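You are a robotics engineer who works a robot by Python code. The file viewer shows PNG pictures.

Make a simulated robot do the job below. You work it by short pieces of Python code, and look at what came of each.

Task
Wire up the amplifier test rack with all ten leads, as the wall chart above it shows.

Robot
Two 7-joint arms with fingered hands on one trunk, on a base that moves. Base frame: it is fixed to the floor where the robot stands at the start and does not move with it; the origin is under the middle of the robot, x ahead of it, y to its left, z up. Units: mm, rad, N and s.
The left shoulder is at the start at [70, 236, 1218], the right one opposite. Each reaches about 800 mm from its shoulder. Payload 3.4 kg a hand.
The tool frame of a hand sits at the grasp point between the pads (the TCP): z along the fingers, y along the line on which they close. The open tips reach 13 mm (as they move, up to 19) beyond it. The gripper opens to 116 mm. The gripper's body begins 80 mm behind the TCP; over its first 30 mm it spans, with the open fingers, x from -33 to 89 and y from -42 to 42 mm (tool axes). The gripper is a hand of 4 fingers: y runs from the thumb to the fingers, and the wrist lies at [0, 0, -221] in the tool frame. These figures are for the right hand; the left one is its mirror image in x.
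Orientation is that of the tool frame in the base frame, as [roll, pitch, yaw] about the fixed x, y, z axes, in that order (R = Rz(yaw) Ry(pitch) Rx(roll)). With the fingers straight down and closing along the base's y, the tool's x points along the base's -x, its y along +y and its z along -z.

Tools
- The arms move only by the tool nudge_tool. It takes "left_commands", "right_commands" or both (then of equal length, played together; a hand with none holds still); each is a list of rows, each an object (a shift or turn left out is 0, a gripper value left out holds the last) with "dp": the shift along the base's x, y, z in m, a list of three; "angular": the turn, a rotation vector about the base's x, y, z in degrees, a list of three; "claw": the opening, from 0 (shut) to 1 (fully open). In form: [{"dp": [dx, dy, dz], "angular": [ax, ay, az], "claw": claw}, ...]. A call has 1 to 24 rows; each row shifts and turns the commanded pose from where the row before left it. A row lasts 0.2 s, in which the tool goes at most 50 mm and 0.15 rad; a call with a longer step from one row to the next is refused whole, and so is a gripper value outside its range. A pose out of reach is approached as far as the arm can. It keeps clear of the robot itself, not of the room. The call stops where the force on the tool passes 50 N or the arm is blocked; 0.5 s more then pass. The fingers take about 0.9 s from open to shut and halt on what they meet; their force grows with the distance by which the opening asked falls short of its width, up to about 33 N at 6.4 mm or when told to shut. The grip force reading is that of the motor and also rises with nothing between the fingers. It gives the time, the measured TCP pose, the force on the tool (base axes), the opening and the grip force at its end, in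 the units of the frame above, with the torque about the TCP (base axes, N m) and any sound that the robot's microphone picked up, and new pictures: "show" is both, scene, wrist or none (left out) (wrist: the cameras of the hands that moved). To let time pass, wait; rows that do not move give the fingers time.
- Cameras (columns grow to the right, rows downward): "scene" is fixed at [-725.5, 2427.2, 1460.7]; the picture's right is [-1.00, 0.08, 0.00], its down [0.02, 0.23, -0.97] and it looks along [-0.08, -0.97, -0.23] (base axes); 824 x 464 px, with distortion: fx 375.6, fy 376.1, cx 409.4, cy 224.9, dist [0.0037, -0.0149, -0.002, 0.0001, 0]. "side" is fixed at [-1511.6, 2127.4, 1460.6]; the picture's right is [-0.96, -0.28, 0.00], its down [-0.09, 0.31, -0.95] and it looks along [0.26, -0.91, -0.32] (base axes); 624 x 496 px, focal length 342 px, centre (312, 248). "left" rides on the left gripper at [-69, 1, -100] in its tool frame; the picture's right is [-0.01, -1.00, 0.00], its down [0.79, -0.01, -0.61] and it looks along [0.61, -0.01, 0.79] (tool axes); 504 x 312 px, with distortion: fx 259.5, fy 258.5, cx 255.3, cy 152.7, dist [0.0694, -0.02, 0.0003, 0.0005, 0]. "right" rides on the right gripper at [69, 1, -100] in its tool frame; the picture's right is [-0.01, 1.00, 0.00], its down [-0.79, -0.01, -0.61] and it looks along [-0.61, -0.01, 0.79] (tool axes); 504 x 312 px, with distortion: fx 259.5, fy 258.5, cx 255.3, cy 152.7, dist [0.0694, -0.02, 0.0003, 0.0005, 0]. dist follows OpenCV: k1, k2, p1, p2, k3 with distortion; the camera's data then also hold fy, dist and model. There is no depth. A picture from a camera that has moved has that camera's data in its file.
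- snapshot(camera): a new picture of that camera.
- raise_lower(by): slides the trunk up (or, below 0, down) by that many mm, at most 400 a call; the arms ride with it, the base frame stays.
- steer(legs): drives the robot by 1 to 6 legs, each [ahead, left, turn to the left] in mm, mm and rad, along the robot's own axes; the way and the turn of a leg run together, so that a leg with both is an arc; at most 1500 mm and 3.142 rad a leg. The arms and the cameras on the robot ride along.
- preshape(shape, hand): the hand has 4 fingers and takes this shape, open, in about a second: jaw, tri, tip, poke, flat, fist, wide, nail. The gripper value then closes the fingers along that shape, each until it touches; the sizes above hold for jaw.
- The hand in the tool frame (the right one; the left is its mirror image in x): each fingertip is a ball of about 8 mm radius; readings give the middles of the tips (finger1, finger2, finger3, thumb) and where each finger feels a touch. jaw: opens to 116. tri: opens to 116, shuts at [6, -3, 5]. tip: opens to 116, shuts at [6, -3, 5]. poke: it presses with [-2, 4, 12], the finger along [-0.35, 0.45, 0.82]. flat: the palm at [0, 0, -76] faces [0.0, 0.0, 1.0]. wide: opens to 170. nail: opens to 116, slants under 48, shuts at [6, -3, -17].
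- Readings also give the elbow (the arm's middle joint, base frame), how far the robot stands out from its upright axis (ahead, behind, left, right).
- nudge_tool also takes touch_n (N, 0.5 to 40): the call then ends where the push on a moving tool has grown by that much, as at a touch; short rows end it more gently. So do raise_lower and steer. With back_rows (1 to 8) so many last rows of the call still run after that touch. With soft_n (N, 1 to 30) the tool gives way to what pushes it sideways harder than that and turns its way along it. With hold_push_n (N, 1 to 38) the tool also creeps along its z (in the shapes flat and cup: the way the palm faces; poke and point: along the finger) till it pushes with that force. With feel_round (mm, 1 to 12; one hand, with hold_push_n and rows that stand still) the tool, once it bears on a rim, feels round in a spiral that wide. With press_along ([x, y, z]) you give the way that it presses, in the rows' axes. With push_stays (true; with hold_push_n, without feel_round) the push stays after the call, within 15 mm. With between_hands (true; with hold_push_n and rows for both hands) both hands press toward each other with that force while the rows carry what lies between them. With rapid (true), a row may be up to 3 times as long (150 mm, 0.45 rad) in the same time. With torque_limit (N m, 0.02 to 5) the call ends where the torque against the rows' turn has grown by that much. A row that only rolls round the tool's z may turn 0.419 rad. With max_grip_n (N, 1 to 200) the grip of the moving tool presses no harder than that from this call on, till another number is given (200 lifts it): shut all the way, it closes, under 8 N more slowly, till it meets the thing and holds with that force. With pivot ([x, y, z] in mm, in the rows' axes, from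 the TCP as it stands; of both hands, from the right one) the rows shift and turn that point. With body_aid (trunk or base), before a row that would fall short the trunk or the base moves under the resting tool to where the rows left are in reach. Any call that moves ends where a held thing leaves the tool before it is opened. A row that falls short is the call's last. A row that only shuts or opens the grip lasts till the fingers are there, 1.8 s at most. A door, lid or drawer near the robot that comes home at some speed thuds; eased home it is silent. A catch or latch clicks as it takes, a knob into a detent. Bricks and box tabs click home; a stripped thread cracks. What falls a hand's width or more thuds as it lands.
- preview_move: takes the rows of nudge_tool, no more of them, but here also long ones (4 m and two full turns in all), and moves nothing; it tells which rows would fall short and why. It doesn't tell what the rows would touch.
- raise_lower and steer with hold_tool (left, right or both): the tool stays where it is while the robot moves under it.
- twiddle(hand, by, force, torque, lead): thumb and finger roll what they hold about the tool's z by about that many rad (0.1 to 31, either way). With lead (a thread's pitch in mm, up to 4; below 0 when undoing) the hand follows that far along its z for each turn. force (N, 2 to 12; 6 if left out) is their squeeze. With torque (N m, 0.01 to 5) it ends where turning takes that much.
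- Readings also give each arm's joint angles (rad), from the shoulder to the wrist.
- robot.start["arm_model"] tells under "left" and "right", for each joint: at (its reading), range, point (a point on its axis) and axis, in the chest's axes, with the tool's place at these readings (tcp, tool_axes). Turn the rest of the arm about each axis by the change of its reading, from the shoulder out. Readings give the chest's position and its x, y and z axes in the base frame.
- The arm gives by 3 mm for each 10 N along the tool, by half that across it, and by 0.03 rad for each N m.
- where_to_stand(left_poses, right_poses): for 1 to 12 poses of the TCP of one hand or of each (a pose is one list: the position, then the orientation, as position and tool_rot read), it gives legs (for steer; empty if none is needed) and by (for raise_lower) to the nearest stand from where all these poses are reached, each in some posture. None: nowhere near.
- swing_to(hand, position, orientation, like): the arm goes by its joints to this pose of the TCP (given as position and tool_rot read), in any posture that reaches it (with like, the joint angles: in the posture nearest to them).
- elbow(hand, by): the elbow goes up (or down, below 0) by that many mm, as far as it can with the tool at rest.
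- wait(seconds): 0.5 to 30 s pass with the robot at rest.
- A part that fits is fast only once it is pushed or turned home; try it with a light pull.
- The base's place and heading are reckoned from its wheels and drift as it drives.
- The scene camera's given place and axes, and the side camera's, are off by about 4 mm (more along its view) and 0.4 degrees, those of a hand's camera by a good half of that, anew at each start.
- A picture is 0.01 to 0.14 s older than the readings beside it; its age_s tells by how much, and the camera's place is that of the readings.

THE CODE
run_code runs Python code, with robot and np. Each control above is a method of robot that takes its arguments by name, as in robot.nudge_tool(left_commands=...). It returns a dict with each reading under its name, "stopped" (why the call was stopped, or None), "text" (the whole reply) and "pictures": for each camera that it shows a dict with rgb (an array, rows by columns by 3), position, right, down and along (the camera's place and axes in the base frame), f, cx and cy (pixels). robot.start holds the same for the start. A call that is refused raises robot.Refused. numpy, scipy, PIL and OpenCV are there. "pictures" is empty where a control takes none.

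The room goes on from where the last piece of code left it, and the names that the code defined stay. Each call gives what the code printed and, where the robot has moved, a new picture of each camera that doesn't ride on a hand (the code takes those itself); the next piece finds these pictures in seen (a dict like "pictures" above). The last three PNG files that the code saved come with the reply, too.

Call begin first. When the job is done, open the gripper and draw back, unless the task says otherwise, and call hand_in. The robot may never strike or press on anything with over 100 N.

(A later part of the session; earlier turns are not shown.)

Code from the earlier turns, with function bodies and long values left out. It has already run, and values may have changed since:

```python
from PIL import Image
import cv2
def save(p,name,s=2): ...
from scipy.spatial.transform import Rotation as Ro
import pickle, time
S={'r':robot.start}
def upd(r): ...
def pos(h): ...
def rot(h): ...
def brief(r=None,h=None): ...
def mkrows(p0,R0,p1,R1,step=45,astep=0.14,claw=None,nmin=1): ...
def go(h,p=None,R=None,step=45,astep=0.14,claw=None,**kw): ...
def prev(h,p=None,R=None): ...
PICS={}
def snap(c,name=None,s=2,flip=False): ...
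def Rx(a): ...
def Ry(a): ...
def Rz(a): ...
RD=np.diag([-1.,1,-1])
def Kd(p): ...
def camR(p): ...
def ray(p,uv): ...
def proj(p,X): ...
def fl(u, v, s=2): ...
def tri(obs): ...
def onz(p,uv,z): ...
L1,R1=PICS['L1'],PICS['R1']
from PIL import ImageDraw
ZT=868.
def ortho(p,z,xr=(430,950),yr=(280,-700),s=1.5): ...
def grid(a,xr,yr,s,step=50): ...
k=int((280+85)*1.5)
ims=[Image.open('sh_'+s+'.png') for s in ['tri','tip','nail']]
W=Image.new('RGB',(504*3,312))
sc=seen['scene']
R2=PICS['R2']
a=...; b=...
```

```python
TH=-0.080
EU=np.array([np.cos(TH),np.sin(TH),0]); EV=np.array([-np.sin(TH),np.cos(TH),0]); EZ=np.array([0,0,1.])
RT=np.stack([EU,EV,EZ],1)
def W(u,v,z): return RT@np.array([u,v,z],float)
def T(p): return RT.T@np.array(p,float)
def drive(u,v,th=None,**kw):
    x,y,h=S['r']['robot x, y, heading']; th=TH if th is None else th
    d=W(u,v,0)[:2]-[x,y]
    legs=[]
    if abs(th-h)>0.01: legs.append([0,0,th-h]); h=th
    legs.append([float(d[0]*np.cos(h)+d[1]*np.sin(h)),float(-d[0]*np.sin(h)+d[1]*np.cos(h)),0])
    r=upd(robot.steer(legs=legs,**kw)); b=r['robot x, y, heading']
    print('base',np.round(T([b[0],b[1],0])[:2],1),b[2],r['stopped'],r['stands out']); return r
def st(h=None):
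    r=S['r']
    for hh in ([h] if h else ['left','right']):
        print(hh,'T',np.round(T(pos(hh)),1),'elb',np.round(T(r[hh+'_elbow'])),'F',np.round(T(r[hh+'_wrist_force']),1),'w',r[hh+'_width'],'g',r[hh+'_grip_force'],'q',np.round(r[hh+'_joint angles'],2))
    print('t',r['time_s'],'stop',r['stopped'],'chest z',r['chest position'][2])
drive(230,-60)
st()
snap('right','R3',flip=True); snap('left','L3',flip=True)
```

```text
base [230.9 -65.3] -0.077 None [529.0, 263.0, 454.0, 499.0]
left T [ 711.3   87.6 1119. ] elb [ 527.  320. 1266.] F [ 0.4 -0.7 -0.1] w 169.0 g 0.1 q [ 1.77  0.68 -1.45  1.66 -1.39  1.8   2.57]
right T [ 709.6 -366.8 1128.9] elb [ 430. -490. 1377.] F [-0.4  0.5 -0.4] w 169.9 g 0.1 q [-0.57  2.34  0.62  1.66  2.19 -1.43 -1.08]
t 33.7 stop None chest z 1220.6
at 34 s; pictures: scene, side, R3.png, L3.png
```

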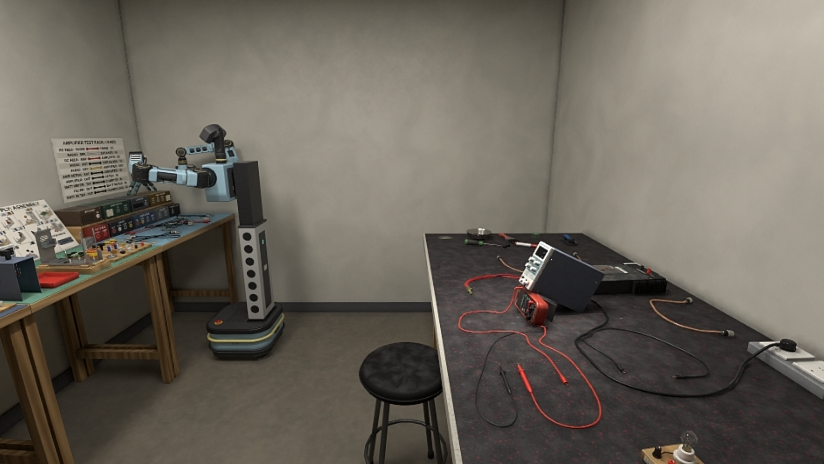

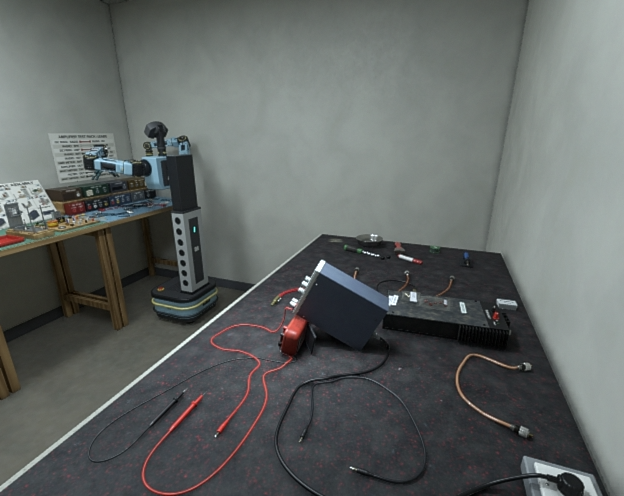

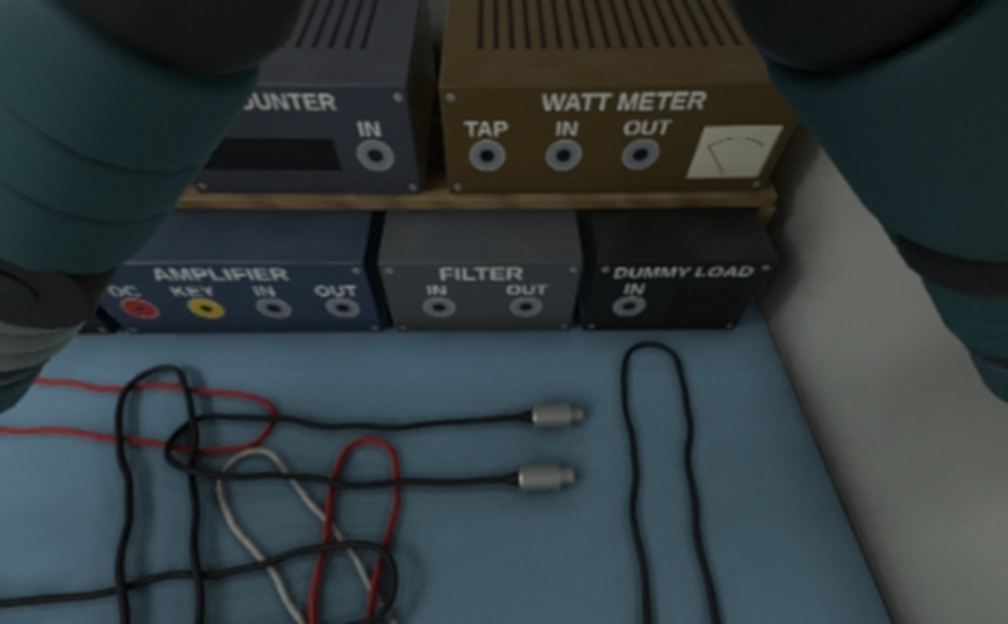

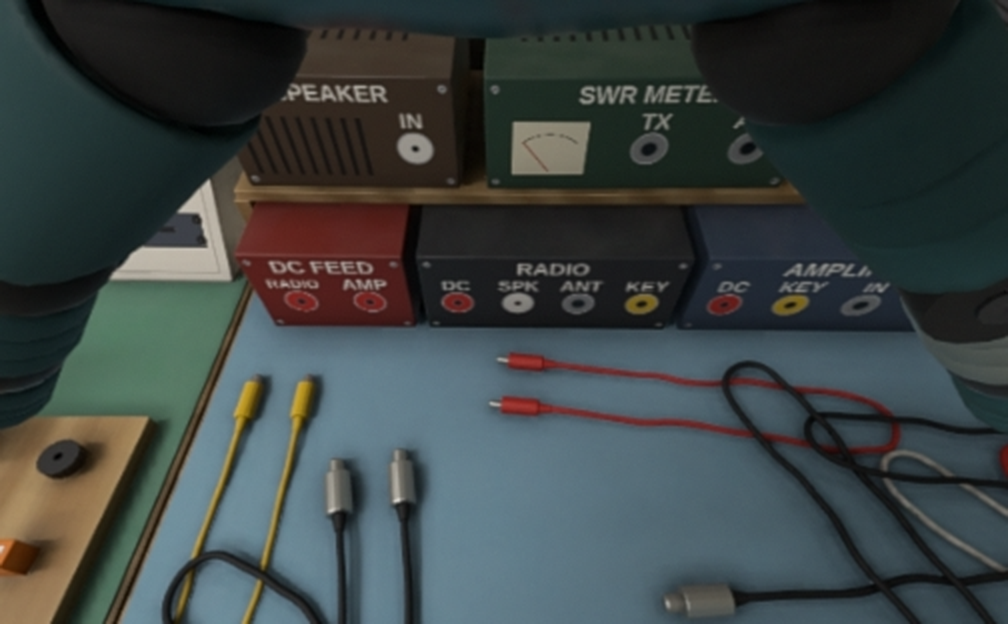

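```python
R0={'right':RT@RD,'left':RT@Rz(180)@RD}
def OR(h,yaw=0,pitch=0,roll=0):  # plug direction yaw (deg, table frame), hand tilted back by pitch
    return RT@Rz(yaw)@Rx(roll)@Ry(-pitch)@RT.T@R0[h]
def onu(p,uv,u):
    o,v=ray(p,uv); o=T(o);v=T(v); return o+v*(u-o[0])/v[0]
R3,L3=PICS['R3'],PICS['L3']
SK={}
for n,uv in dict(F_RADIO=(300,301),F_AMP=(369,301),R_DC=(457,302),R_SPK=(517,302),R_ANT=(578,303),R_KEY=(642,304),A_DC=(725,304),A_KEY=(791,305)).items(): SK[n]=onu(L3,fl(*uv),898)
for n,uv in dict(SPK_IN=(415,148),S_TX=(650,149),S_ANT=(745,150)).items(): SK[n]=onu(L3,fl(*uv),968)
for n,uv in dict(A_IN=(274,308),A_OUT=(342,308),FI_IN=(438,307),FI_OUT=(526,306),D_IN=(629,306)).items(): SK[n]=onu(R3,fl(*uv),898)
for n,uv in dict(C_IN=(375,155),W_TAP=(487,155),W_IN=(564,155),W_OUT=(640,154)).items(): SK[n]=onu(R3,fl(*uv),968)
for n in SK: print(n,np.round(SK[n],1))
CAL=[]
def calshot(h):
    p=snap(h); CAL.append((h,p)); return p
for (u,v,z,yaw,pit) in [(720,-330,1080,0,20),(740,-330,1020,0,25),(740,-230,1020,0,25),(740,-130,1020,-15,25),(740,-130,1080,10,10),(740,-250,1080,0,0),(720,-400,1030,15,10)]:
    go('right',W(u,v,z),OR('right',yaw,pit)); st('right'); calshot('right')
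    if T(S['r']['right_elbow'])[1]<-540: break
def sheet(ps,name,cols=3,s=1):
    rows=(len(ps)+cols-1)//cols
    Wd=Image.new('RGB',(504*s*cols,312*s*rows))
    for i,p in enumerate(ps): Wd.paste(Image.fromarray(p['rgb']).rotate(180).resize((504*s,312*s),Image.LANCZOS),(504*s*(i%cols),312*s*(i//cols)))
    Wd.save(name)
sheet([p for h,p in CAL],'cal.png')
```

```text
F_RADIO [898.  241.  900.9]
F_AMP [898.  187.5 901.7]
R_DC [898.  118.7 901.4]
R_SPK [898.   71.6 902.1]
R_ANT [898.   23.8 901.4]
R_KEY [898.  -26.1 900.7]
A_DC [898.  -89.4 901.4]
A_KEY [ 898.  -139.2  900.7]
SPK_IN [968.  147.4 992. ]
S_TX [968.  -21.8 992. ]
S_ANT [968.  -89.2 990.6]
A_IN [ 898.  -193.1  906.9]
A_OUT [ 898.  -245.6  906.5]
FI_IN [ 898.  -321.3  907.1]
FI_OUT [ 898.  -391.2  907.8]
D_IN [ 898.  -473.   906.9]
C_IN [ 968.  -279.6  998.3]
W_TAP [ 968.  -361.3  998.4]
W_IN [ 968.  -417.8  997.9]
W_OUT [ 968.  -473.2  998. ]
right T [ 721.1 -330.8 1080.2] elb [ 406. -505. 1372.] F [-0.6 -1.2  0.5] w 169.9 g 0.0 q [-0.47  2.25  0.51  2.05  1.81 -1.01 -0.72]
t 34.9 stop None chest z 1220.6
right T [ 737.8 -326.9 1020.2] elb [ 433. -495. 1362.] F [-0.5  0.5 -0.6] w 169.9 g 0.1 q [-0.61  2.3   0.44  2.09  1.54 -0.78 -0.52]
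t 36.1 stop None chest z 1220.6
right T [ 741.4 -231.4 1019.7] elb [ 487. -460. 1351.] F [1.2 0.1 0.1] w 169.9 g 0.0 q [-0.86  2.47  0.78  2.05  1.48 -0.92 -0.25]
t 37.3 stop None chest z 1218.4
right T [ 741.5 -175.1 1021.6] elb [ 527. -433. 1309.] F [-0.1 -0.4 -0.9] w 169.9 g 0.0 q [-1.16  2.56  1.13  1.96  1.36 -1.22 -0.02]
t 38.5 stop None chest z 1218.8
right T [ 739.9 -169.3 1030.4] elb [ 527. -430. 1309.] F [-0.1  0.8 -1.1] w 169.9 g 0.1 q [-1.14  2.56  1.16  1.92  1.44 -1.23 -0.12]
t 39.2 stop None chest z 1218.8
right T [ 741.1 -249.8 1079.5] elb [ 506. -453. 1324.] F [-0.4  0.2 -0.5] w 169.9 g 0.0 q [-1.05  2.48  1.13  1.58  1.97 -1.46 -0.77]
t 40.4 stop None chest z 1218.1
right T [ 718.9 -399.1 1028.8] elb [ 408. -544. 1294.] F [-0.5  1.   0.1] w 169.9 g 0.1 q [-0.83  1.99  0.78  1.85  1.75 -1.24 -1.26]
t 41.8 stop None chest z 1219.1
at 42 s; pictures: scene, side, cal.png
```

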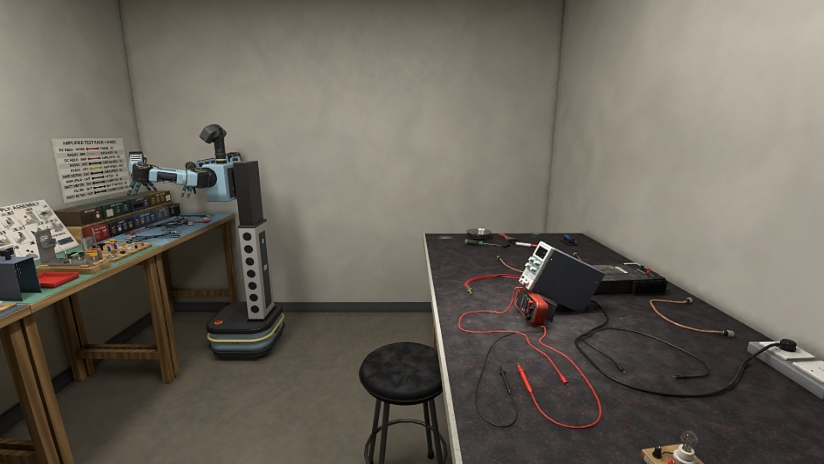

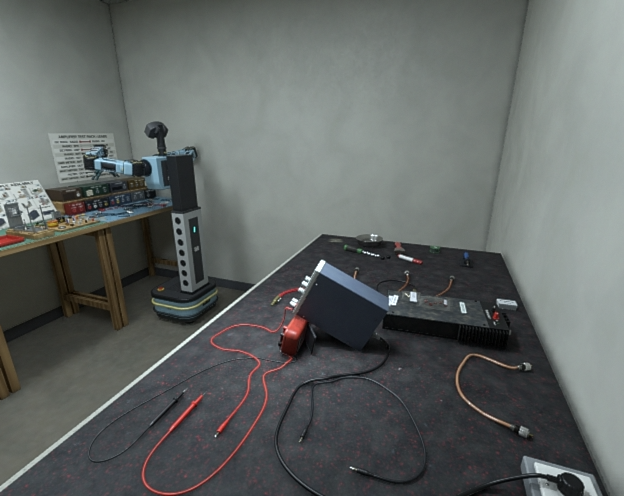

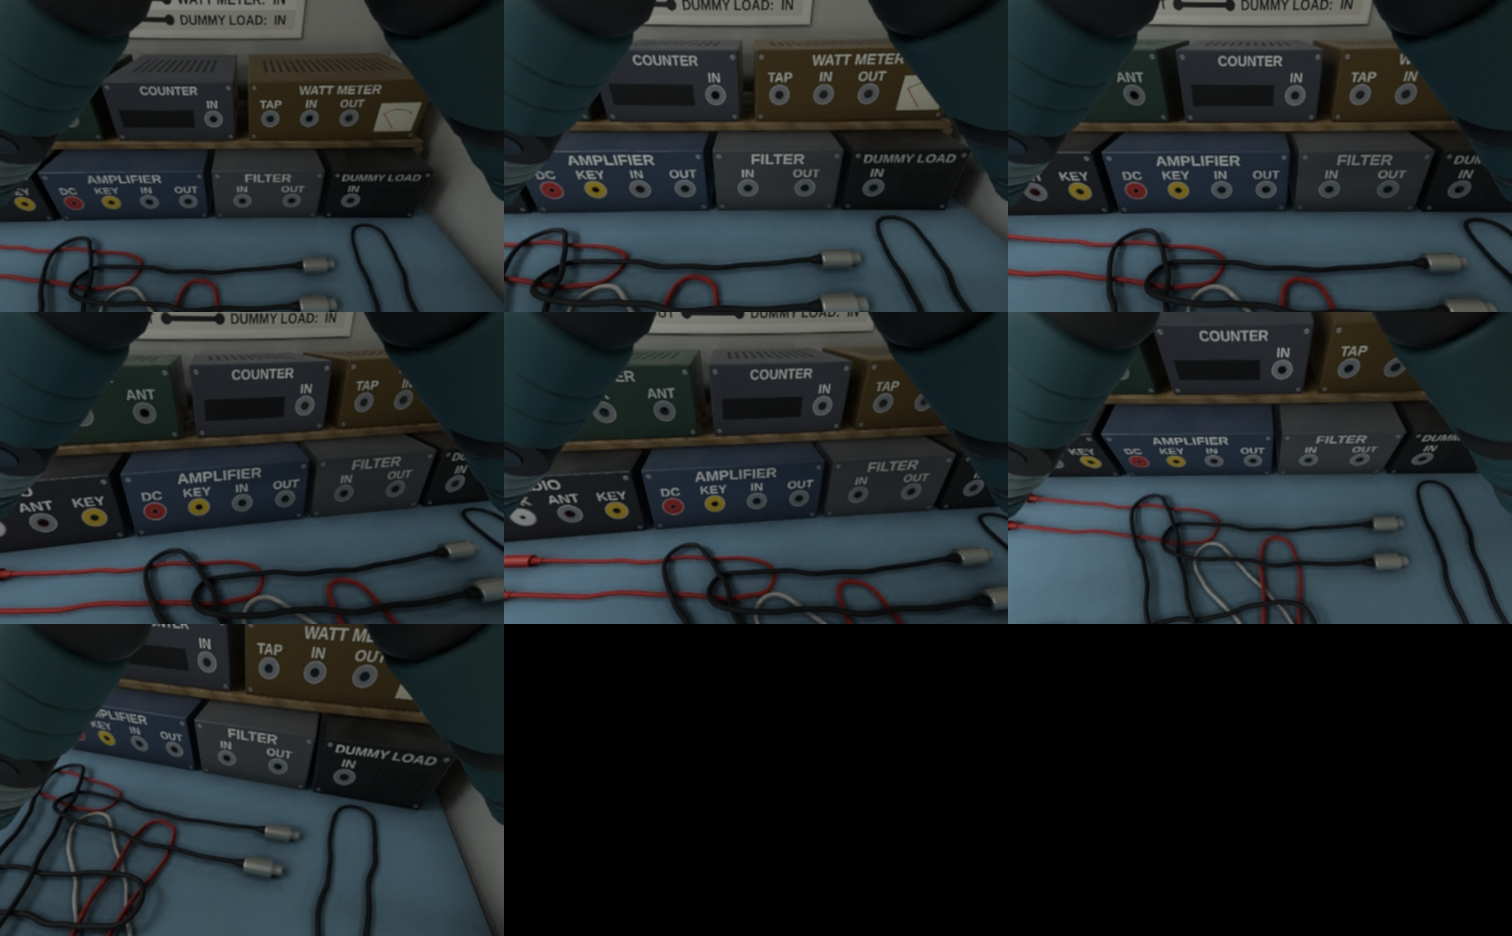

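```python
from scipy.optimize import least_squares
AM=robot.start['arm_model']
def fk(h,q):
    m=AM[h]; Rm=np.eye(3); t=np.zeros(3); pts=[]
    for i in range(7):
        a=np.array(m['axis'][i],float);a/=np.linalg.norm(a);p=np.array(m['point'][i],float)
        pts.append(Rm@p+t)
        Ri=Ro.from_rotvec(a*(q[i]-m['at'][i])).as_matrix()
        t=t+Rm@(p-Ri@p); Rm=Rm@Ri
    return Rm@np.array(m['tcp'])+t, Rm@np.array(m['tool_axes']).T, pts
def chest():
    return np.array(S['r']['chest position'],float),np.array(S['r']['chest axes'],float).T
for h in ['left','right']:
    c,C=chest(); p,Rm,pts=fk(h,S['r'][h+'_joint angles']); print(h,c+C@p-pos(h),Ro.from_matrix(C@Rm@rot(h).T).as_rotvec(),c+C@pts[3]-S['r'][h+'_elbow'])
def ik(h,p,Rm,q0,cC=None,w=3.0):
    c,C=cC or chest(); pl=C.T@(np.array(p)-c); Rl=C.T@Rm
    rg=np.array(AM[h]['range']); q0=np.clip(q0,rg[:,0]+.03,rg[:,1]-.03)
    def f(q):
        a,B,_=fk(h,q); return np.r_[a-pl,200*Ro.from_matrix(B@Rl.T).as_rotvec(),w*(q-q0)]
    s=least_squares(f,q0,bounds=(rg[:,0]+.02,rg[:,1]-.02)); a,B,pts=fk(h,s.x)
    return s.x,np.linalg.norm(s.fun[:6]),T(c+C@pts[3])
for q0 in [[1.6,0.6,1.4,1.6,1.5,1.6,0],[1.6,0.6,-1.4,1.6,1.5,-1.6,0],[1.6,0.6,1.4,1.6,-1.5,-1.6,0],[1.6,0.6,-1.4,1.6,-1.5,1.6,0],[1.6,0.6,1.4,1.6,1.5,-1.6,0],[1.6,0.6,-1.4,1.6,1.5,1.6,0],[1.6,0.6,1.4,1.6,-1.5,1.6,0],[1.6,0.6,-1.4,1.6,-1.5,-1.6,0]]:
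    q,e,el=ik('right',W(740,-250,1080),OR('right'),np.array(q0,float)); print(np.round(q,2),round(e,1),np.round(el))
```

```text
left [-3.94750661 -0.5169997  -0.31027037] [-0.0032926  -0.00069646 -0.00312276] [-1.58623206  0.11600174  1.13158633]
right [-3.74044013  0.74926922  1.31381628] [-0.0019602  -0.00262974 -0.00074646] [ 1.00050261 -0.78659149 -1.87603816]
[ 2.23 -0.38  2.55  1.17  0.78  1.5   1.2 ] 56.9 [ 520. -216. 1360.]
[ 1.62  0.7  -1.39  1.56  1.61 -1.78 -0.7 ] 0.0 [ 527. -458. 1236.]
[ 2.49 -0.38  2.55  2.08 -1.6  -1.08  2.98] 160.2 [ 476. -216. 1412.]
[ 1.7   0.71 -1.5   1.56 -1.47  1.73  2.43] 0.1 [ 524. -459. 1251.]
[ 1.35  0.62 -1.02  1.56  1.38 -1.99 -0.72] 0.2 [ 535. -442. 1183.]
[ 0.65 -0.38  0.07  1.78  2.61  1.99  1.35] 102.8 [ 478. -203. 1034.]
[ 2.23 -0.38  2.55  1.17  0.78  1.5   1.2 ] 56.9 [ 520. -216. 1360.]
[ 1.59  0.21 -2.55  0.05 -2.84 -1.99 -1.56] 206.6 [ 572. -344. 1200.]
at 42 s; pictures: none, as the robot has not moved
```

```python
go('right',W(700,-370,1130),OR('right'))
for (u,v,z,yaw,pit) in [(720,150,1080,0,20),(740,170,1020,0,25),(740,70,1020,0,25),(730,-20,1020,-15,20),(730,-20,1080,5,10),(740,80,1080,0,0),(720,220,1030,-15,10),(700,100,980,0,10)]:
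    go('left',W(u,v,z),OR('left',yaw,pit)); st('left'); calshot('left')
sheet([p for h,p in CAL if h=='left'],'cal.png')
go('left',W(700,130,1130),OR('left'))
```

```text
left T [ 720.1  148.5 1078.5] elb [ 463.  391. 1240.] F [0.4 0.5 0.8] w 169.0 g 0.0 q [ 1.69  1.04 -1.48  2.06 -1.72  1.52  2.58]
t 44.3 stop None chest z 1218.2
left T [ 738.9  170.8 1020.6] elb [ 449.  405. 1221.] F [ 0.2 -0.2 -0.2] w 169.0 g 0.1 q [ 1.56  1.12 -1.55  2.09 -1.94  1.34  2.58]
t 46.0 stop None chest z 1218.2
left T [ 740.5   70.5 1022.5] elb [ 513.  345. 1221.] F [-0.3 -0.1 -0.5] w 169.0 g 0.0 q [ 1.56  0.8  -1.55  2.02 -1.99  1.44  2.82]
t 47.2 stop None chest z 1221.9
left T [ 732.   -21.7 1020.4] elb [ 549.  286. 1221.] F [-0.2 -0.6  0.8] w 169.0 g 0.1 q [ 1.56  0.54 -1.55  1.86 -1.88  1.42  2.64]
t 48.6 stop None chest z 1224.0
left T [ 729.1  -18.7 1077.2] elb [ 565.  251. 1249.] F [-0.7  0.3  0. ] w 169.0 g 0.2 q [ 1.66  0.41 -1.45  1.63 -1.66  1.67  2.88]
t 50.6 stop None chest z 1224.0
left T [ 738.5   79.8 1081.5] elb [ 536.  307. 1244.] F [-0.1 -1.1 -0.4] w 169.0 g 0.1 q [ 1.63  0.63 -1.41  1.57 -1.52  1.76  2.52]
t 51.9 stop None chest z 1224.0
left T [ 721.1  218.7 1029.2] elb [ 439.  406. 1217.] F [ 1.3 -0.3 -0.3] w 169.0 g 0.0 q [ 1.49  1.15 -1.4   1.88 -1.65  1.52  2.04]
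t 54.3 stop None chest z 1223.4
left T [699.9 101.6 979.7] elb [ 496.  358. 1199.] F [-0.5 -0.1  0. ] w 169.0 g 0.0 q [ 1.44  0.87 -1.5   1.98 -1.82  1.5   2.68]
t 55.7 stop None chest z 1222.8
at 58 s; pictures: scene, side, cal.png
```

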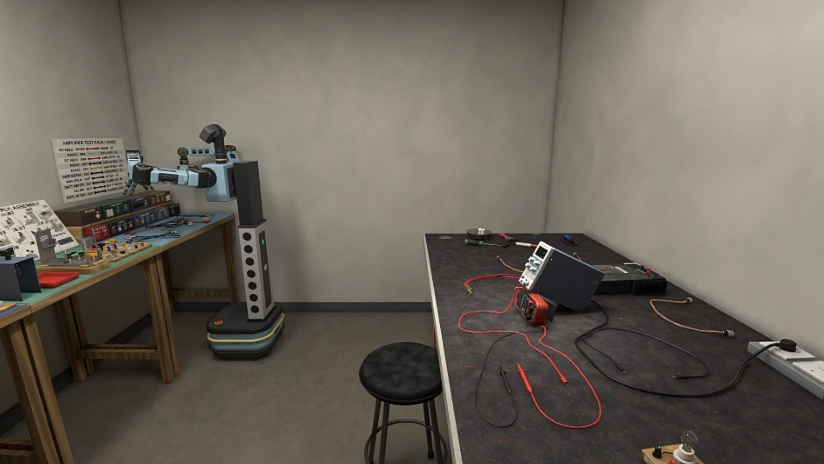

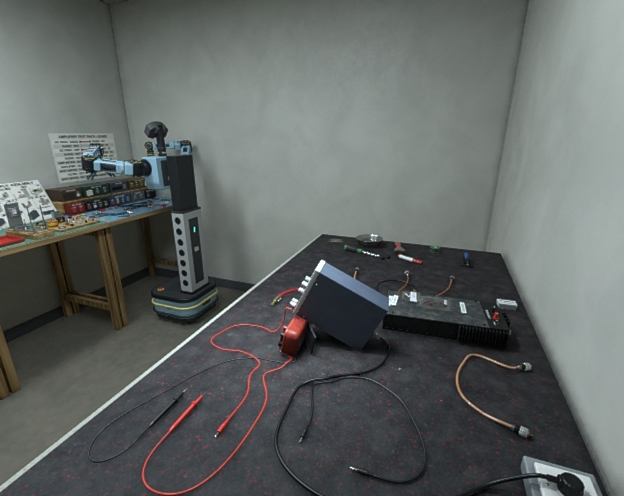

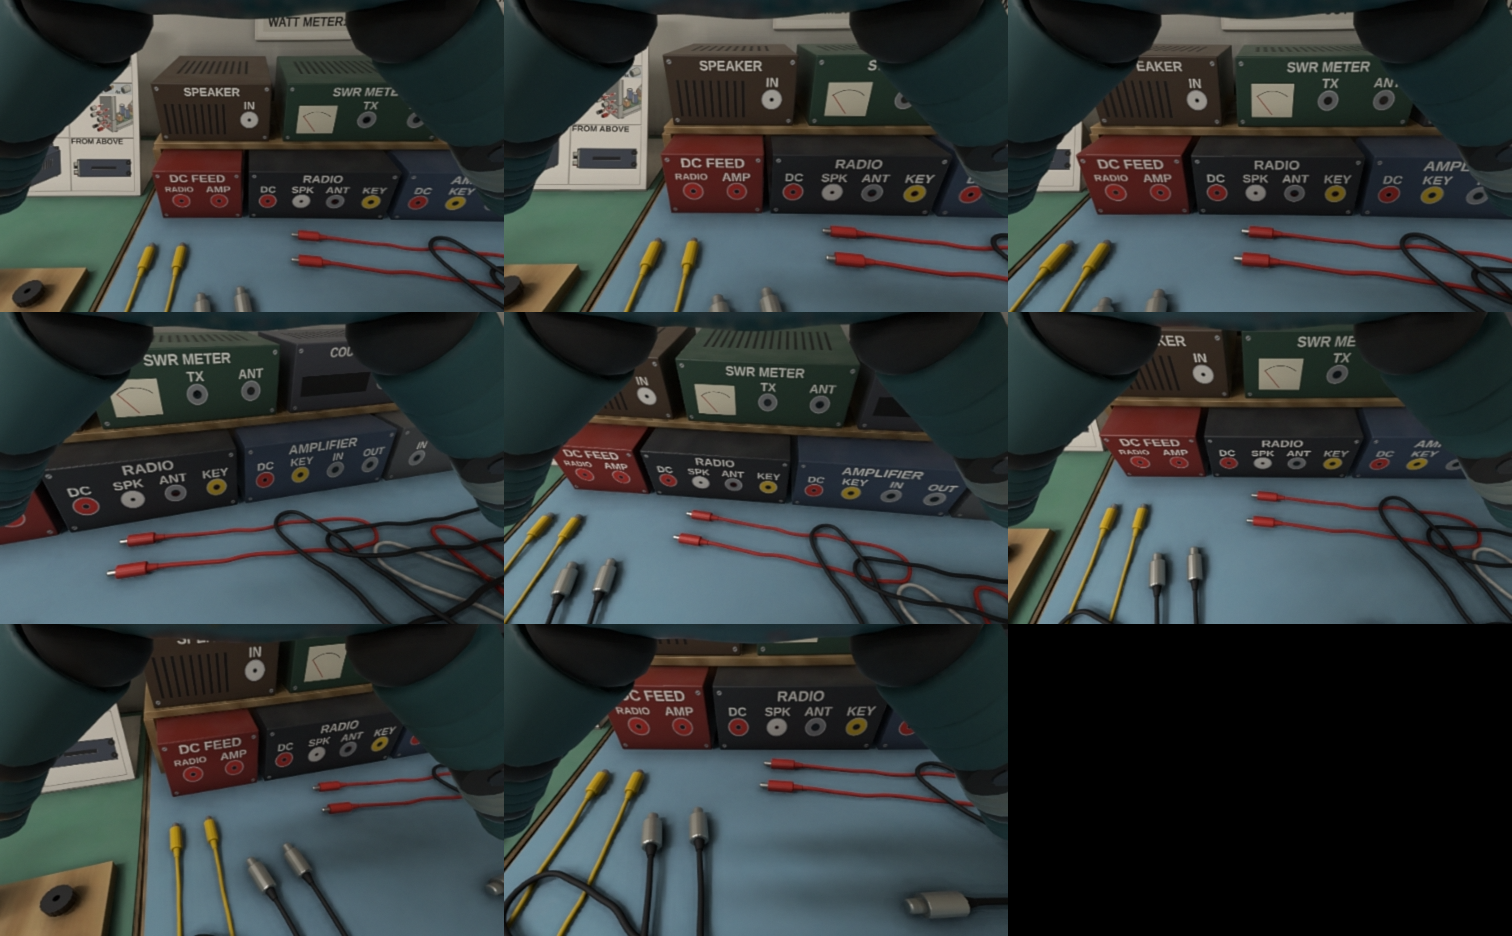

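```python
def rect_u(p,c,half=24,s=3):
    n=int(2*half*s)+1; g=(np.arange(n)-(n-1)/2)/s
    V,Z=np.meshgrid(c[1]-g,c[2]-g)
    X=np.stack([np.full(V.size,c[0]),V.ravel(),Z.ravel()],1)@RT.T
    uv=proj(p,X).astype(np.float32).reshape(n,n,2)
    ok=(uv[...,0]>0)&(uv[...,0]<503)&(uv[...,1]>0)&(uv[...,1]<311)
    return cv2.remap(p['rgb'],uv[...,0],uv[...,1],cv2.INTER_CUBIC),ok
def findsock(p,c,srch=9,s=3,rmax=13.5):
    half=rmax+srch+1; half=int(np.ceil(half))
    im,ok=rect_u(p,c,half,s)
    if ok.mean()<0.8: return None
    f=im.astype(np.float32); k=int(rmax*s)
    yy,xx=np.mgrid[-k:k+1,-k:k+1]; rr=np.hypot(xx,yy)/s
    disk=(rr<=rmax).astype(np.float32); N=disk.sum()
    m=cv2.filter2D(f,-1,disk/N); tot=(cv2.filter2D(f*f,-1,disk/N)-m*m).sum(2)
    btw=0
    for r0 in np.arange(0,rmax,0.75):
        kk=((rr>=r0)&(rr<r0+0.75)&(rr<=rmax)).astype(np.float32)
        if kk.sum()==0: continue
        btw=btw+((cv2.filter2D(f,-1,kk/kk.sum())-m)**2).sum(2)*kk.sum()/N
    sc=btw/(tot+20); n=sc.shape[0]; c0=n//2; w=int(srch*s)
    sub=sc[c0-w:c0+w+1,c0-w:c0+w+1]; i,j=np.unravel_index(sub.argmax(),sub.shape)
    if min(i,j)==0 or max(i,j)==2*w: return None
    di=0.5*(sub[i-1,j]-sub[i+1,j])/(sub[i-1,j]-2*sub[i,j]+sub[i+1,j]); dj=0.5*(sub[i,j-1]-sub[i,j+1])/(sub[i,j-1]-2*sub[i,j]+sub[i,j+1])
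    X=np.array([c[0],c[1]-(j+dj-w)/s,c[2]-(i+di-w)/s])
    return X,proj(p,RT@X)[0],float(sub[i,j])
CALL=CAL+[('right',R3),('left',L3)]
OBS=[]
for i,(h,p) in enumerate(CALL):
    o=[]
    for n in SK:
        f=findsock(p,SK[n])
        if f and f[2]>0.62: OBS.append((i,n,f[1])); o.append((n,round(f[2],2)))
    print(i,h,o)
names=list(SK)
def corr(p,c):  # c: rotvec (cam axes), shift (cam axes)
    Rm=camR(p); q=dict(p); R2_=Ro.from_rotvec(c[:3]).as_matrix()@Rm
    q['right'],q['down'],q['along']=R2_; q['position']=np.array(p['position'])+Rm.T@c[3:6]; return q
def res(x,per=False):
    cr={'left':x[:6],'right':x[6:12]}; P=x[12:72].reshape(20,3); pi=x[72:].reshape(-1,6)
    cs=[corr(p,cr[h]+pi[i]) for i,(h,p) in enumerate(CALL)]
    r=np.array([proj(cs[i],RT@P[names.index(n)])[0]-uv for i,n,uv in OBS])
    if per: return r
    return np.r_[r.ravel()/0.25,x[:3]/.005,x[3:6]/2.5,x[6:9]/.005,x[9:12]/2.5,(pi[:,:3]/.0015).ravel(),(pi[:,3:]/.7).ravel(),((P-np.array([SK[n] for n in names]))/30).ravel()]
x0=np.r_[np.zeros(12),np.array([SK[n] for n in names]).ravel(),np.zeros(6*len(CALL))]
sol=least_squares(res,x0,loss='soft_l1',x_scale='jac',max_nfev=15)
x=sol.x; np.set_printoptions(suppress=True,precision=3,linewidth=160)
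print('rms',res(x,True).std(0)); print(x[:6],x[6:12]); print(x[72:].reshape(-1,6)*[1e3,1e3,1e3,1,1,1])
for n,P in zip(names,x[12:72].reshape(20,3)): print(n,np.round(P,1),sum(o[1]==n for o in OBS))
```

```text
0 right [('R_KEY', 0.92), ('A_DC', 0.88), ('A_KEY', 0.92), ('A_IN', 0.92), ('A_OUT', 0.93), ('FI_IN', 0.94), ('FI_OUT', 0.94), ('D_IN', 0.93), ('C_IN', 0.96), ('W_TAP', 0.95), ('W_IN', 0.96), ('W_OUT', 0.94)]
1 right [('A_DC', 0.92), ('A_KEY', 0.94), ('A_IN', 0.93), ('A_OUT', 0.94), ('FI_IN', 0.94), ('FI_OUT', 0.95), ('D_IN', 0.92), ('C_IN', 0.96), ('W_TAP', 0.96), ('W_IN', 0.95), ('W_OUT', 0.94)]
2 right [('R_ANT', 0.74), ('R_KEY', 0.93), ('A_DC', 0.9), ('A_KEY', 0.94), ('A_IN', 0.94), ('A_OUT', 0.95), ('FI_IN', 0.94), ('FI_OUT', 0.92), ('D_IN', 0.92), ('C_IN', 0.95), ('W_TAP', 0.94), ('W_IN', 0.94)]
3 right [('R_ANT', 0.93), ('R_KEY', 0.93), ('A_DC', 0.92), ('A_KEY', 0.94), ('S_ANT', 0.96), ('A_IN', 0.92), ('A_OUT', 0.9), ('FI_IN', 0.94), ('FI_OUT', 0.94), ('D_IN', 0.92), ('C_IN', 0.94), ('W_TAP', 0.94), ('W_IN', 0.93)]
4 right [('R_SPK', 0.84), ('R_ANT', 0.92), ('R_KEY', 0.93), ('A_DC', 0.91), ('A_KEY', 0.94), ('S_ANT', 0.94), ('A_IN', 0.92), ('A_OUT', 0.93), ('FI_IN', 0.95), ('FI_OUT', 0.95), ('D_IN', 0.91), ('C_IN', 0.95), ('W_TAP', 0.93)]
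5 right [('R_KEY', 0.88), ('A_DC', 0.84), ('A_KEY', 0.91), ('A_IN', 0.89), ('A_OUT', 0.92), ('FI_IN', 0.92), ('FI_OUT', 0.93), ('D_IN', 0.9), ('C_IN', 0.96), ('W_TAP', 0.94)]
6 right [('A_KEY', 0.92), ('A_IN', 0.93), ('A_OUT', 0.93), ('FI_IN', 0.94), ('FI_OUT', 0.93), ('D_IN', 0.92), ('C_IN', 0.95), ('W_TAP', 0.95), ('W_IN', 0.95), ('W_OUT', 0.95)]
7 left [('F_RADIO', 0.85), ('F_AMP', 0.86), ('R_DC', 0.88), ('R_SPK', 0.94), ('R_ANT', 0.94), ('R_KEY', 0.93), ('A_DC', 0.91), ('A_KEY', 0.93), ('SPK_IN', 0.94), ('S_TX', 0.95)]
8 left [('F_RADIO', 0.9), ('F_AMP', 0.88), ('R_DC', 0.9), ('R_SPK', 0.95), ('R_ANT', 0.91), ('R_KEY', 0.93), ('A_DC', 0.81), ('SPK_IN', 0.95)]
9 left [('F_RADIO', 0.9), ('F_AMP', 0.89), ('R_DC', 0.89), ('R_SPK', 0.94), ('R_ANT', 0.91), ('R_KEY', 0.93), ('A_DC', 0.9), ('A_KEY', 0.94), ('SPK_IN', 0.95), ('S_TX', 0.94), ('S_ANT', 0.93)]
10 left [('R_DC', 0.9), ('R_SPK', 0.94), ('R_ANT', 0.92), ('R_KEY', 0.92), ('A_DC', 0.9), ('A_KEY', 0.94), ('S_TX', 0.94), ('S_ANT', 0.93), ('A_IN', 0.93), ('A_OUT', 0.93), ('FI_IN', 0.93)]
11 left [('F_RADIO', 0.79), ('F_AMP', 0.8), ('R_DC', 0.88), ('R_SPK', 0.95), ('R_ANT', 0.92), ('R_KEY', 0.94), ('A_DC', 0.85), ('A_KEY', 0.93), ('SPK_IN', 0.95), ('S_TX', 0.93), ('S_ANT', 0.95), ('A_IN', 0.94), ('A_OUT', 0.93)]
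12 left [('F_RADIO', 0.8), ('F_AMP', 0.81), ('R_DC', 0.84), ('R_SPK', 0.94), ('R_ANT', 0.92), ('R_KEY', 0.92), ('A_DC', 0.82), ('A_KEY', 0.9), ('SPK_IN', 0.94), ('S_TX', 0.94)]
13 left [('F_RADIO', 0.87), ('F_AMP', 0.88), ('R_DC', 0.88), ('R_SPK', 0.94), ('R_ANT', 0.92), ('R_KEY', 0.91), ('SPK_IN', 0.94)]
14 left [('F_RADIO', 0.9), ('F_AMP', 0.87), ('R_DC', 0.91), ('R_SPK', 0.94), ('R_ANT', 0.92), ('R_KEY', 0.93)]
15 right [('A_DC', 0.78), ('A_KEY', 0.9), ('A_IN', 0.91), ('A_OUT', 0.89), ('FI_IN', 0.93), ('FI_OUT', 0.93), ('D_IN', 0.9), ('C_IN', 0.96), ('W_TAP', 0.96), ('W_IN', 0.95), ('W_OUT', 0.95)]
16 left [('F_RADIO', 0.74), ('F_AMP', 0.73), ('R_DC', 0.81), ('R_SPK', 0.95), ('R_ANT', 0.9), ('R_KEY', 0.91), ('A_DC', 0.8), ('A_KEY', 0.9), ('SPK_IN', 0.95), ('S_TX', 0.94), ('A_IN', 0.92)]
rms [0.469 0.283]
[ 0.     0.001  0.002 -0.231  0.146 -1.257] [-0.001 -0.     0.003  0.133 -0.082  0.445]
[[ 0.644 -2.886  1.501  1.447  0.412 -0.556]
 [-0.104 -0.342 -0.28   0.069  0.167  2.016]
 [-1.235 -1.47   1.547  0.449 -0.212  0.053]
 [ 1.762 -0.177 -0.525 -0.023  1.338 -0.366]
 [ 0.686  1.481  0.56  -1.044  0.417  0.897]
 [-3.67  -0.864  0.554  0.58  -1.443  0.661]
 [-1.177 -1.569 -1.071  0.277 -0.522 -0.506]
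 [-0.427  0.051  0.877  0.027 -0.12  -0.21 ]
 [ 2.126  3.315  2.839 -1.281  1.413 -0.559]
 [ 1.591  1.008  0.757 -0.469  1.241 -0.274]
 [ 2.087 -0.003  1.539  0.103  1.284 -1.763]
 [ 0.271 -0.613  0.678  0.355  0.17  -2.488]
 [-0.131  1.374 -0.534 -0.73  -0.059 -0.797]
 [ 1.191  2.611 -0.115 -1.791  0.936  2.181]
 [-0.268  0.912 -0.81  -0.4   -0.108 -0.326]
 [-2.229  1.01   2.066 -0.513 -0.99  -0.613]
 [-0.448 -0.313  0.75   0.234 -0.212 -0.607]]
F_RADIO [898.  240.9 900.1] 8
F_AMP [898.  187.6 900.3] 8
R_DC [898.2 118.7 900.4] 9
R_SPK [898.3  71.2 900.5] 10
R_ANT [898.3  23.6 900.6] 12
R_KEY [898.3 -25.9 900.9] 14
A_DC [898.5 -89.5 901. ] 14
A_KEY [ 898.7 -139.3  901.1] 14
SPK_IN [965.1 147.2 995.7] 7
S_TX [967.6 -20.4 995.3] 6
S_ANT [961.2 -85.8 999.3] 5
A_IN [ 898.3 -191.2  901.7] 11
A_OUT [ 898.5 -245.   901.8] 10
FI_IN [ 898.3 -321.5  902.3] 9
FI_OUT [ 898.4 -390.9  902.6] 8
D_IN [ 898.4 -473.1  903. ] 8
C_IN [ 961.  -281.3 1000.2] 8
W_TAP [ 960.4 -361.9 1000.7] 8
W_IN [ 962.6 -417.  1000.1] 6
W_OUT [ 965.6 -473.   999. ] 4
at 58 s; pictures: none, as the robot has not moved
```

```python
OI=np.array([o[0] for o in OBS]); ON=np.array([names.index(o[1]) for o in OBS]); OUV=np.array([o[2] for o in OBS])
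def res(x,per=False):
    cr={'left':x[:6],'right':x[6:12]}; P=x[12:72].reshape(20,3); pi=x[72:].reshape(-1,6)
    r=np.zeros_like(OUV)
    for i,(h,p) in enumerate(CALL):
        m=OI==i; r[m]=proj(corr(p,cr[h]+pi[i]),P[ON[m]]@RT.T)-OUV[m]
    if per: return r
    return np.r_[r.ravel()/0.2,x[:3]/.005,x[3:6]/2.5,x[6:9]/.005,x[9:12]/2.5,(pi[:,:3]/.0015).ravel(),(pi[:,3:]/.7).ravel()]
sol=least_squares(res,x,method='lm',max_nfev=4000)
x=sol.x
print('rms',res(x,True).std(0)); print(x[:6]*[1e3,1e3,1e3,1,1,1],x[6:12]*[1e3,1e3,1e3,1,1,1]); print(x[72:].reshape(-1,6)*[1e3,1e3,1e3,1,1,1])
for n,P in zip(names,x[12:72].reshape(20,3)): print(n,np.round(P,1),sum(o[1]==n for o in OBS))
```

```text
rms [0.034 0.038]
[-1.435 -4.14   0.961  1.099  1.585 -0.006] [-2.921 -1.     0.654  1.873 -0.474  4.79 ]
[[ 0.54  -1.991  0.749  1.094  0.378 -0.675]
 [-0.249  0.696  0.352 -0.239 -0.216  1.6  ]
 [-1.017 -0.779  0.685  0.363 -0.622 -0.319]
 [ 1.381 -0.26  -1.327  0.278  1.086 -1.195]
 [ 0.475  1.378  0.051 -0.696  0.338  0.717]
 [-0.972 -0.674 -0.126  0.465 -0.568  0.813]
 [-0.011  0.363 -0.468 -0.466 -0.195 -0.621]
 [-0.802 -1.002 -0.501  0.638 -0.426 -0.343]
 [ 0.888  1.083  1.491 -0.423  0.673 -0.661]
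 [ 0.359  0.231 -0.224 -0.314  0.276  0.624]
 [ 0.248 -0.608  0.577  0.375  0.022 -0.075]
 [ 0.112  0.006 -0.198  0.046  0.07  -0.192]
 [ 0.36   0.83  -0.844 -0.479  0.203 -0.062]
 [-0.035 -0.085 -0.976 -0.18   0.13   0.467]
 [-1.44   0.043  0.225  0.069 -0.902  0.266]
 [-0.41   1.175  0.143 -0.652 -0.239  0.056]
 [ 0.182 -0.87   0.537  0.355  0.079 -0.024]]
F_RADIO [903.  246.6 896.4] 8
F_AMP [903.  192.5 896.6] 8
R_DC [902.9 122.6 896.8] 9
R_SPK [903.   74.6 896.9] 10
R_ANT [902.8  26.6 897.1] 12
R_KEY [902.7 -23.3 897.4] 14
A_DC [902.8 -87.2 897.4] 14
A_KEY [ 902.8 -137.2  897.5] 14
SPK_IN [962.9 149.9 996.7] 7
S_TX [962.9 -15.1 997.1] 6
S_ANT [962.7 -83.1 997.3] 5
A_IN [ 902.9 -189.2  897.5] 11
A_OUT [ 902.9 -243.2  897.5] 10
FI_IN [ 902.9 -320.1  897.7] 9
FI_OUT [ 902.9 -390.   897.7] 8
D_IN [ 902.8 -472.8  897.9] 8
C_IN [ 962.8 -280.1  997.5] 8
W_TAP [ 962.7 -360.   997.6] 8
W_IN [ 962.6 -414.8  997.7] 6
W_OUT [ 962.4 -469.6  997.8] 4
at 58 s; pictures: none, as the robot has not moved
```

```python
SKM={n:P.copy() for n,P in zip(names,x[12:72].reshape(20,3))}
CC={'left':x[:6].copy(),'right':x[6:12].copy()}
pickle.dump((SKM,CC),open('map.pkl','wb'))
drive(60,80); st()
for h,q0,v in [('right',[1.6,0.6,-1.4,1.6,1.5,-1.7,-0.7],-120),('left',[1.6,0.6,-1.4,1.6,1.5,-1.7,-0.7],280),('left',[1.6,0.6,-1.4,1.6,1.7,-1.8,-0.5],280)]:
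    q,e,el=ik(h,W(540,v,1100),OR(h),np.array(q0)); print(h,q,e,el)
def rpy(Rm): return [float(a) for a in Ro.from_matrix(Rm).as_euler('xyz')]
q,e,el=ik('right',W(540,-150,1100),OR('right'),np.array([1.6,0.6,-1.4,1.6,1.5,-1.7,-0.7]))
try:
    upd(robot.swing_to(hand='right',position=list(W(540,-150,1100)),orientation=rpy(OR('right')),like=list(q)))
except robot.Refused as ex: print(ex)
st()
```

```text
base [60.5 81.5] -0.078 None [518.0, 263.0, 487.0, 522.0]
left T [ 526.2  281.6 1128.8] elb [ 330.  498. 1263.] F [-1.   0.4 -0.2] w 169.0 g 0.0 q [ 1.77  0.83 -1.41  1.74 -1.39  1.84  2.51]
right T [ 532.1 -221.4 1132.2] elb [ 261. -364. 1345.] F [-0.3  0.9  0.1] w 169.9 g 0.0 q [-0.7   2.18  0.87  1.7   2.03 -1.57 -0.99]
t 59.9 stop None chest z 1219.9
right [ 1.632  0.82  -1.343  1.706  1.654 -1.834 -0.663] 0.015099168425431013 [ 337.652 -333.012 1240.274]
left [ 1.636  0.785 -1.346  1.689  1.65  -1.836 -0.658] 0.012995721404279363 [ 338.699  493.791 1239.771]
left [ 1.65   0.788 -1.365  1.689  1.66  -1.826 -0.659] 0.01437636163951891 [ 338.099  494.194 1242.363]
left T [ 527.7  280.2 1128.7] elb [ 330.  498. 1266.] F [ 0.  -0.5  0.3] w 169.0 g 0.2 q [ 1.77  0.82 -1.41  1.74 -1.39  1.84  2.51]
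right T [ 539.2 -150.3 1100.4] elb [ 319. -352. 1254.] F [-0.8  0.7 -0.1] w 169.9 g 0.0 q [ 1.73  0.91 -1.46  1.73  1.71 -1.79 -0.72]
t 63.5 stop None chest z 1220.2
at 64 s; pictures: scene, side
```

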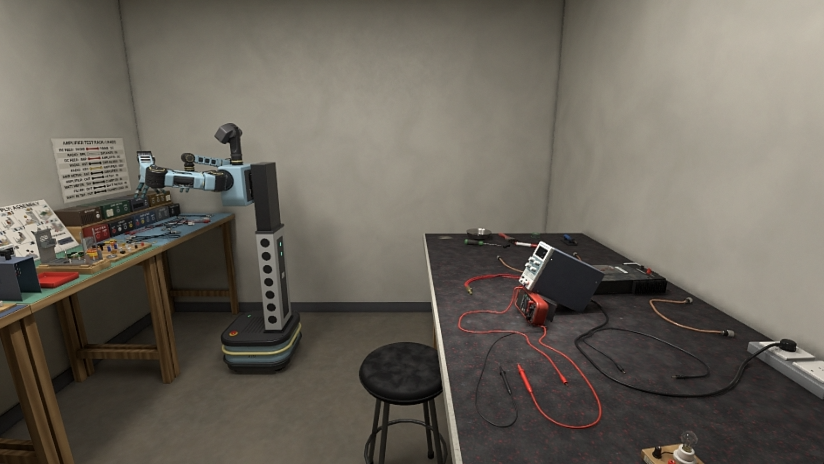

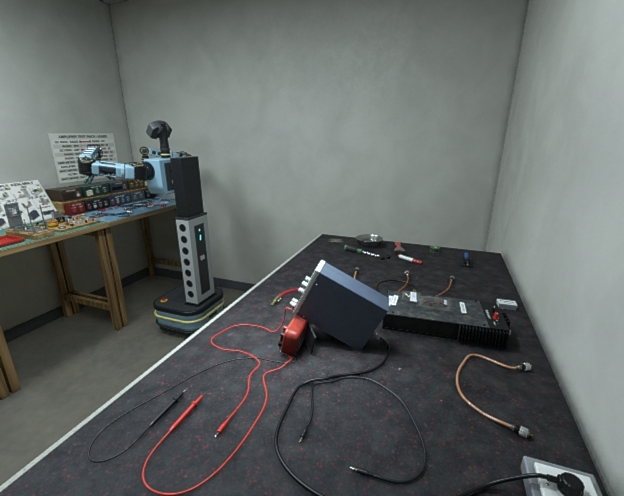

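```python
q,e,el=ik('left',W(540,280,1130),OR('left'),np.array([1.7,0.8,-1.4,1.7,1.7,-1.8,-0.6]))
try:
    upd(robot.swing_to(hand='left',position=list(W(540,280,1130)),orientation=rpy(OR('left')),like=list(q)))
except robot.Refused as ex: print(ex)
st()
go('right',W(680,-130,1260),OR('right',0,55)); st('right')
snap('right','chart',flip=True)
go('right',W(540,-150,1100),OR('right')); st('right')
```

```text
left T [ 541.3  280.2 1129.5] elb [ 338.  489. 1256.] F [-0.2  0.3  0.3] w 169.0 g 0.1 q [ 1.72  0.78 -1.36  1.67  1.71 -1.88 -0.65]
right T [ 539.8 -150.2 1101.2] elb [ 318. -353. 1254.] F [-0.2 -0.   0.5] w 169.9 g 0.1 q [ 1.75  0.91 -1.48  1.73  1.72 -1.78 -0.72]
t 67.5 stop None chest z 1219.5
right T [ 679.9 -129.2 1261.6] elb [ 315. -351. 1278.] F [ 0.6 -0.2  0.2] w 169.9 g 0.1 q [ 1.87  0.9  -1.4   1.82  1.08 -1.33 -0.62]
t 69.5 stop None chest z 1219.8
right T [ 540.4 -150.4 1098.5] elb [ 321. -353. 1252.] F [ 0.2 -0.2 -0.1] w 169.9 g 0.0 q [ 1.72  0.92 -1.45  1.74  1.7  -1.79 -0.72]
t 71.7 stop None chest z 1219.7
at 72 s; pictures: scene, side, chart.png
```

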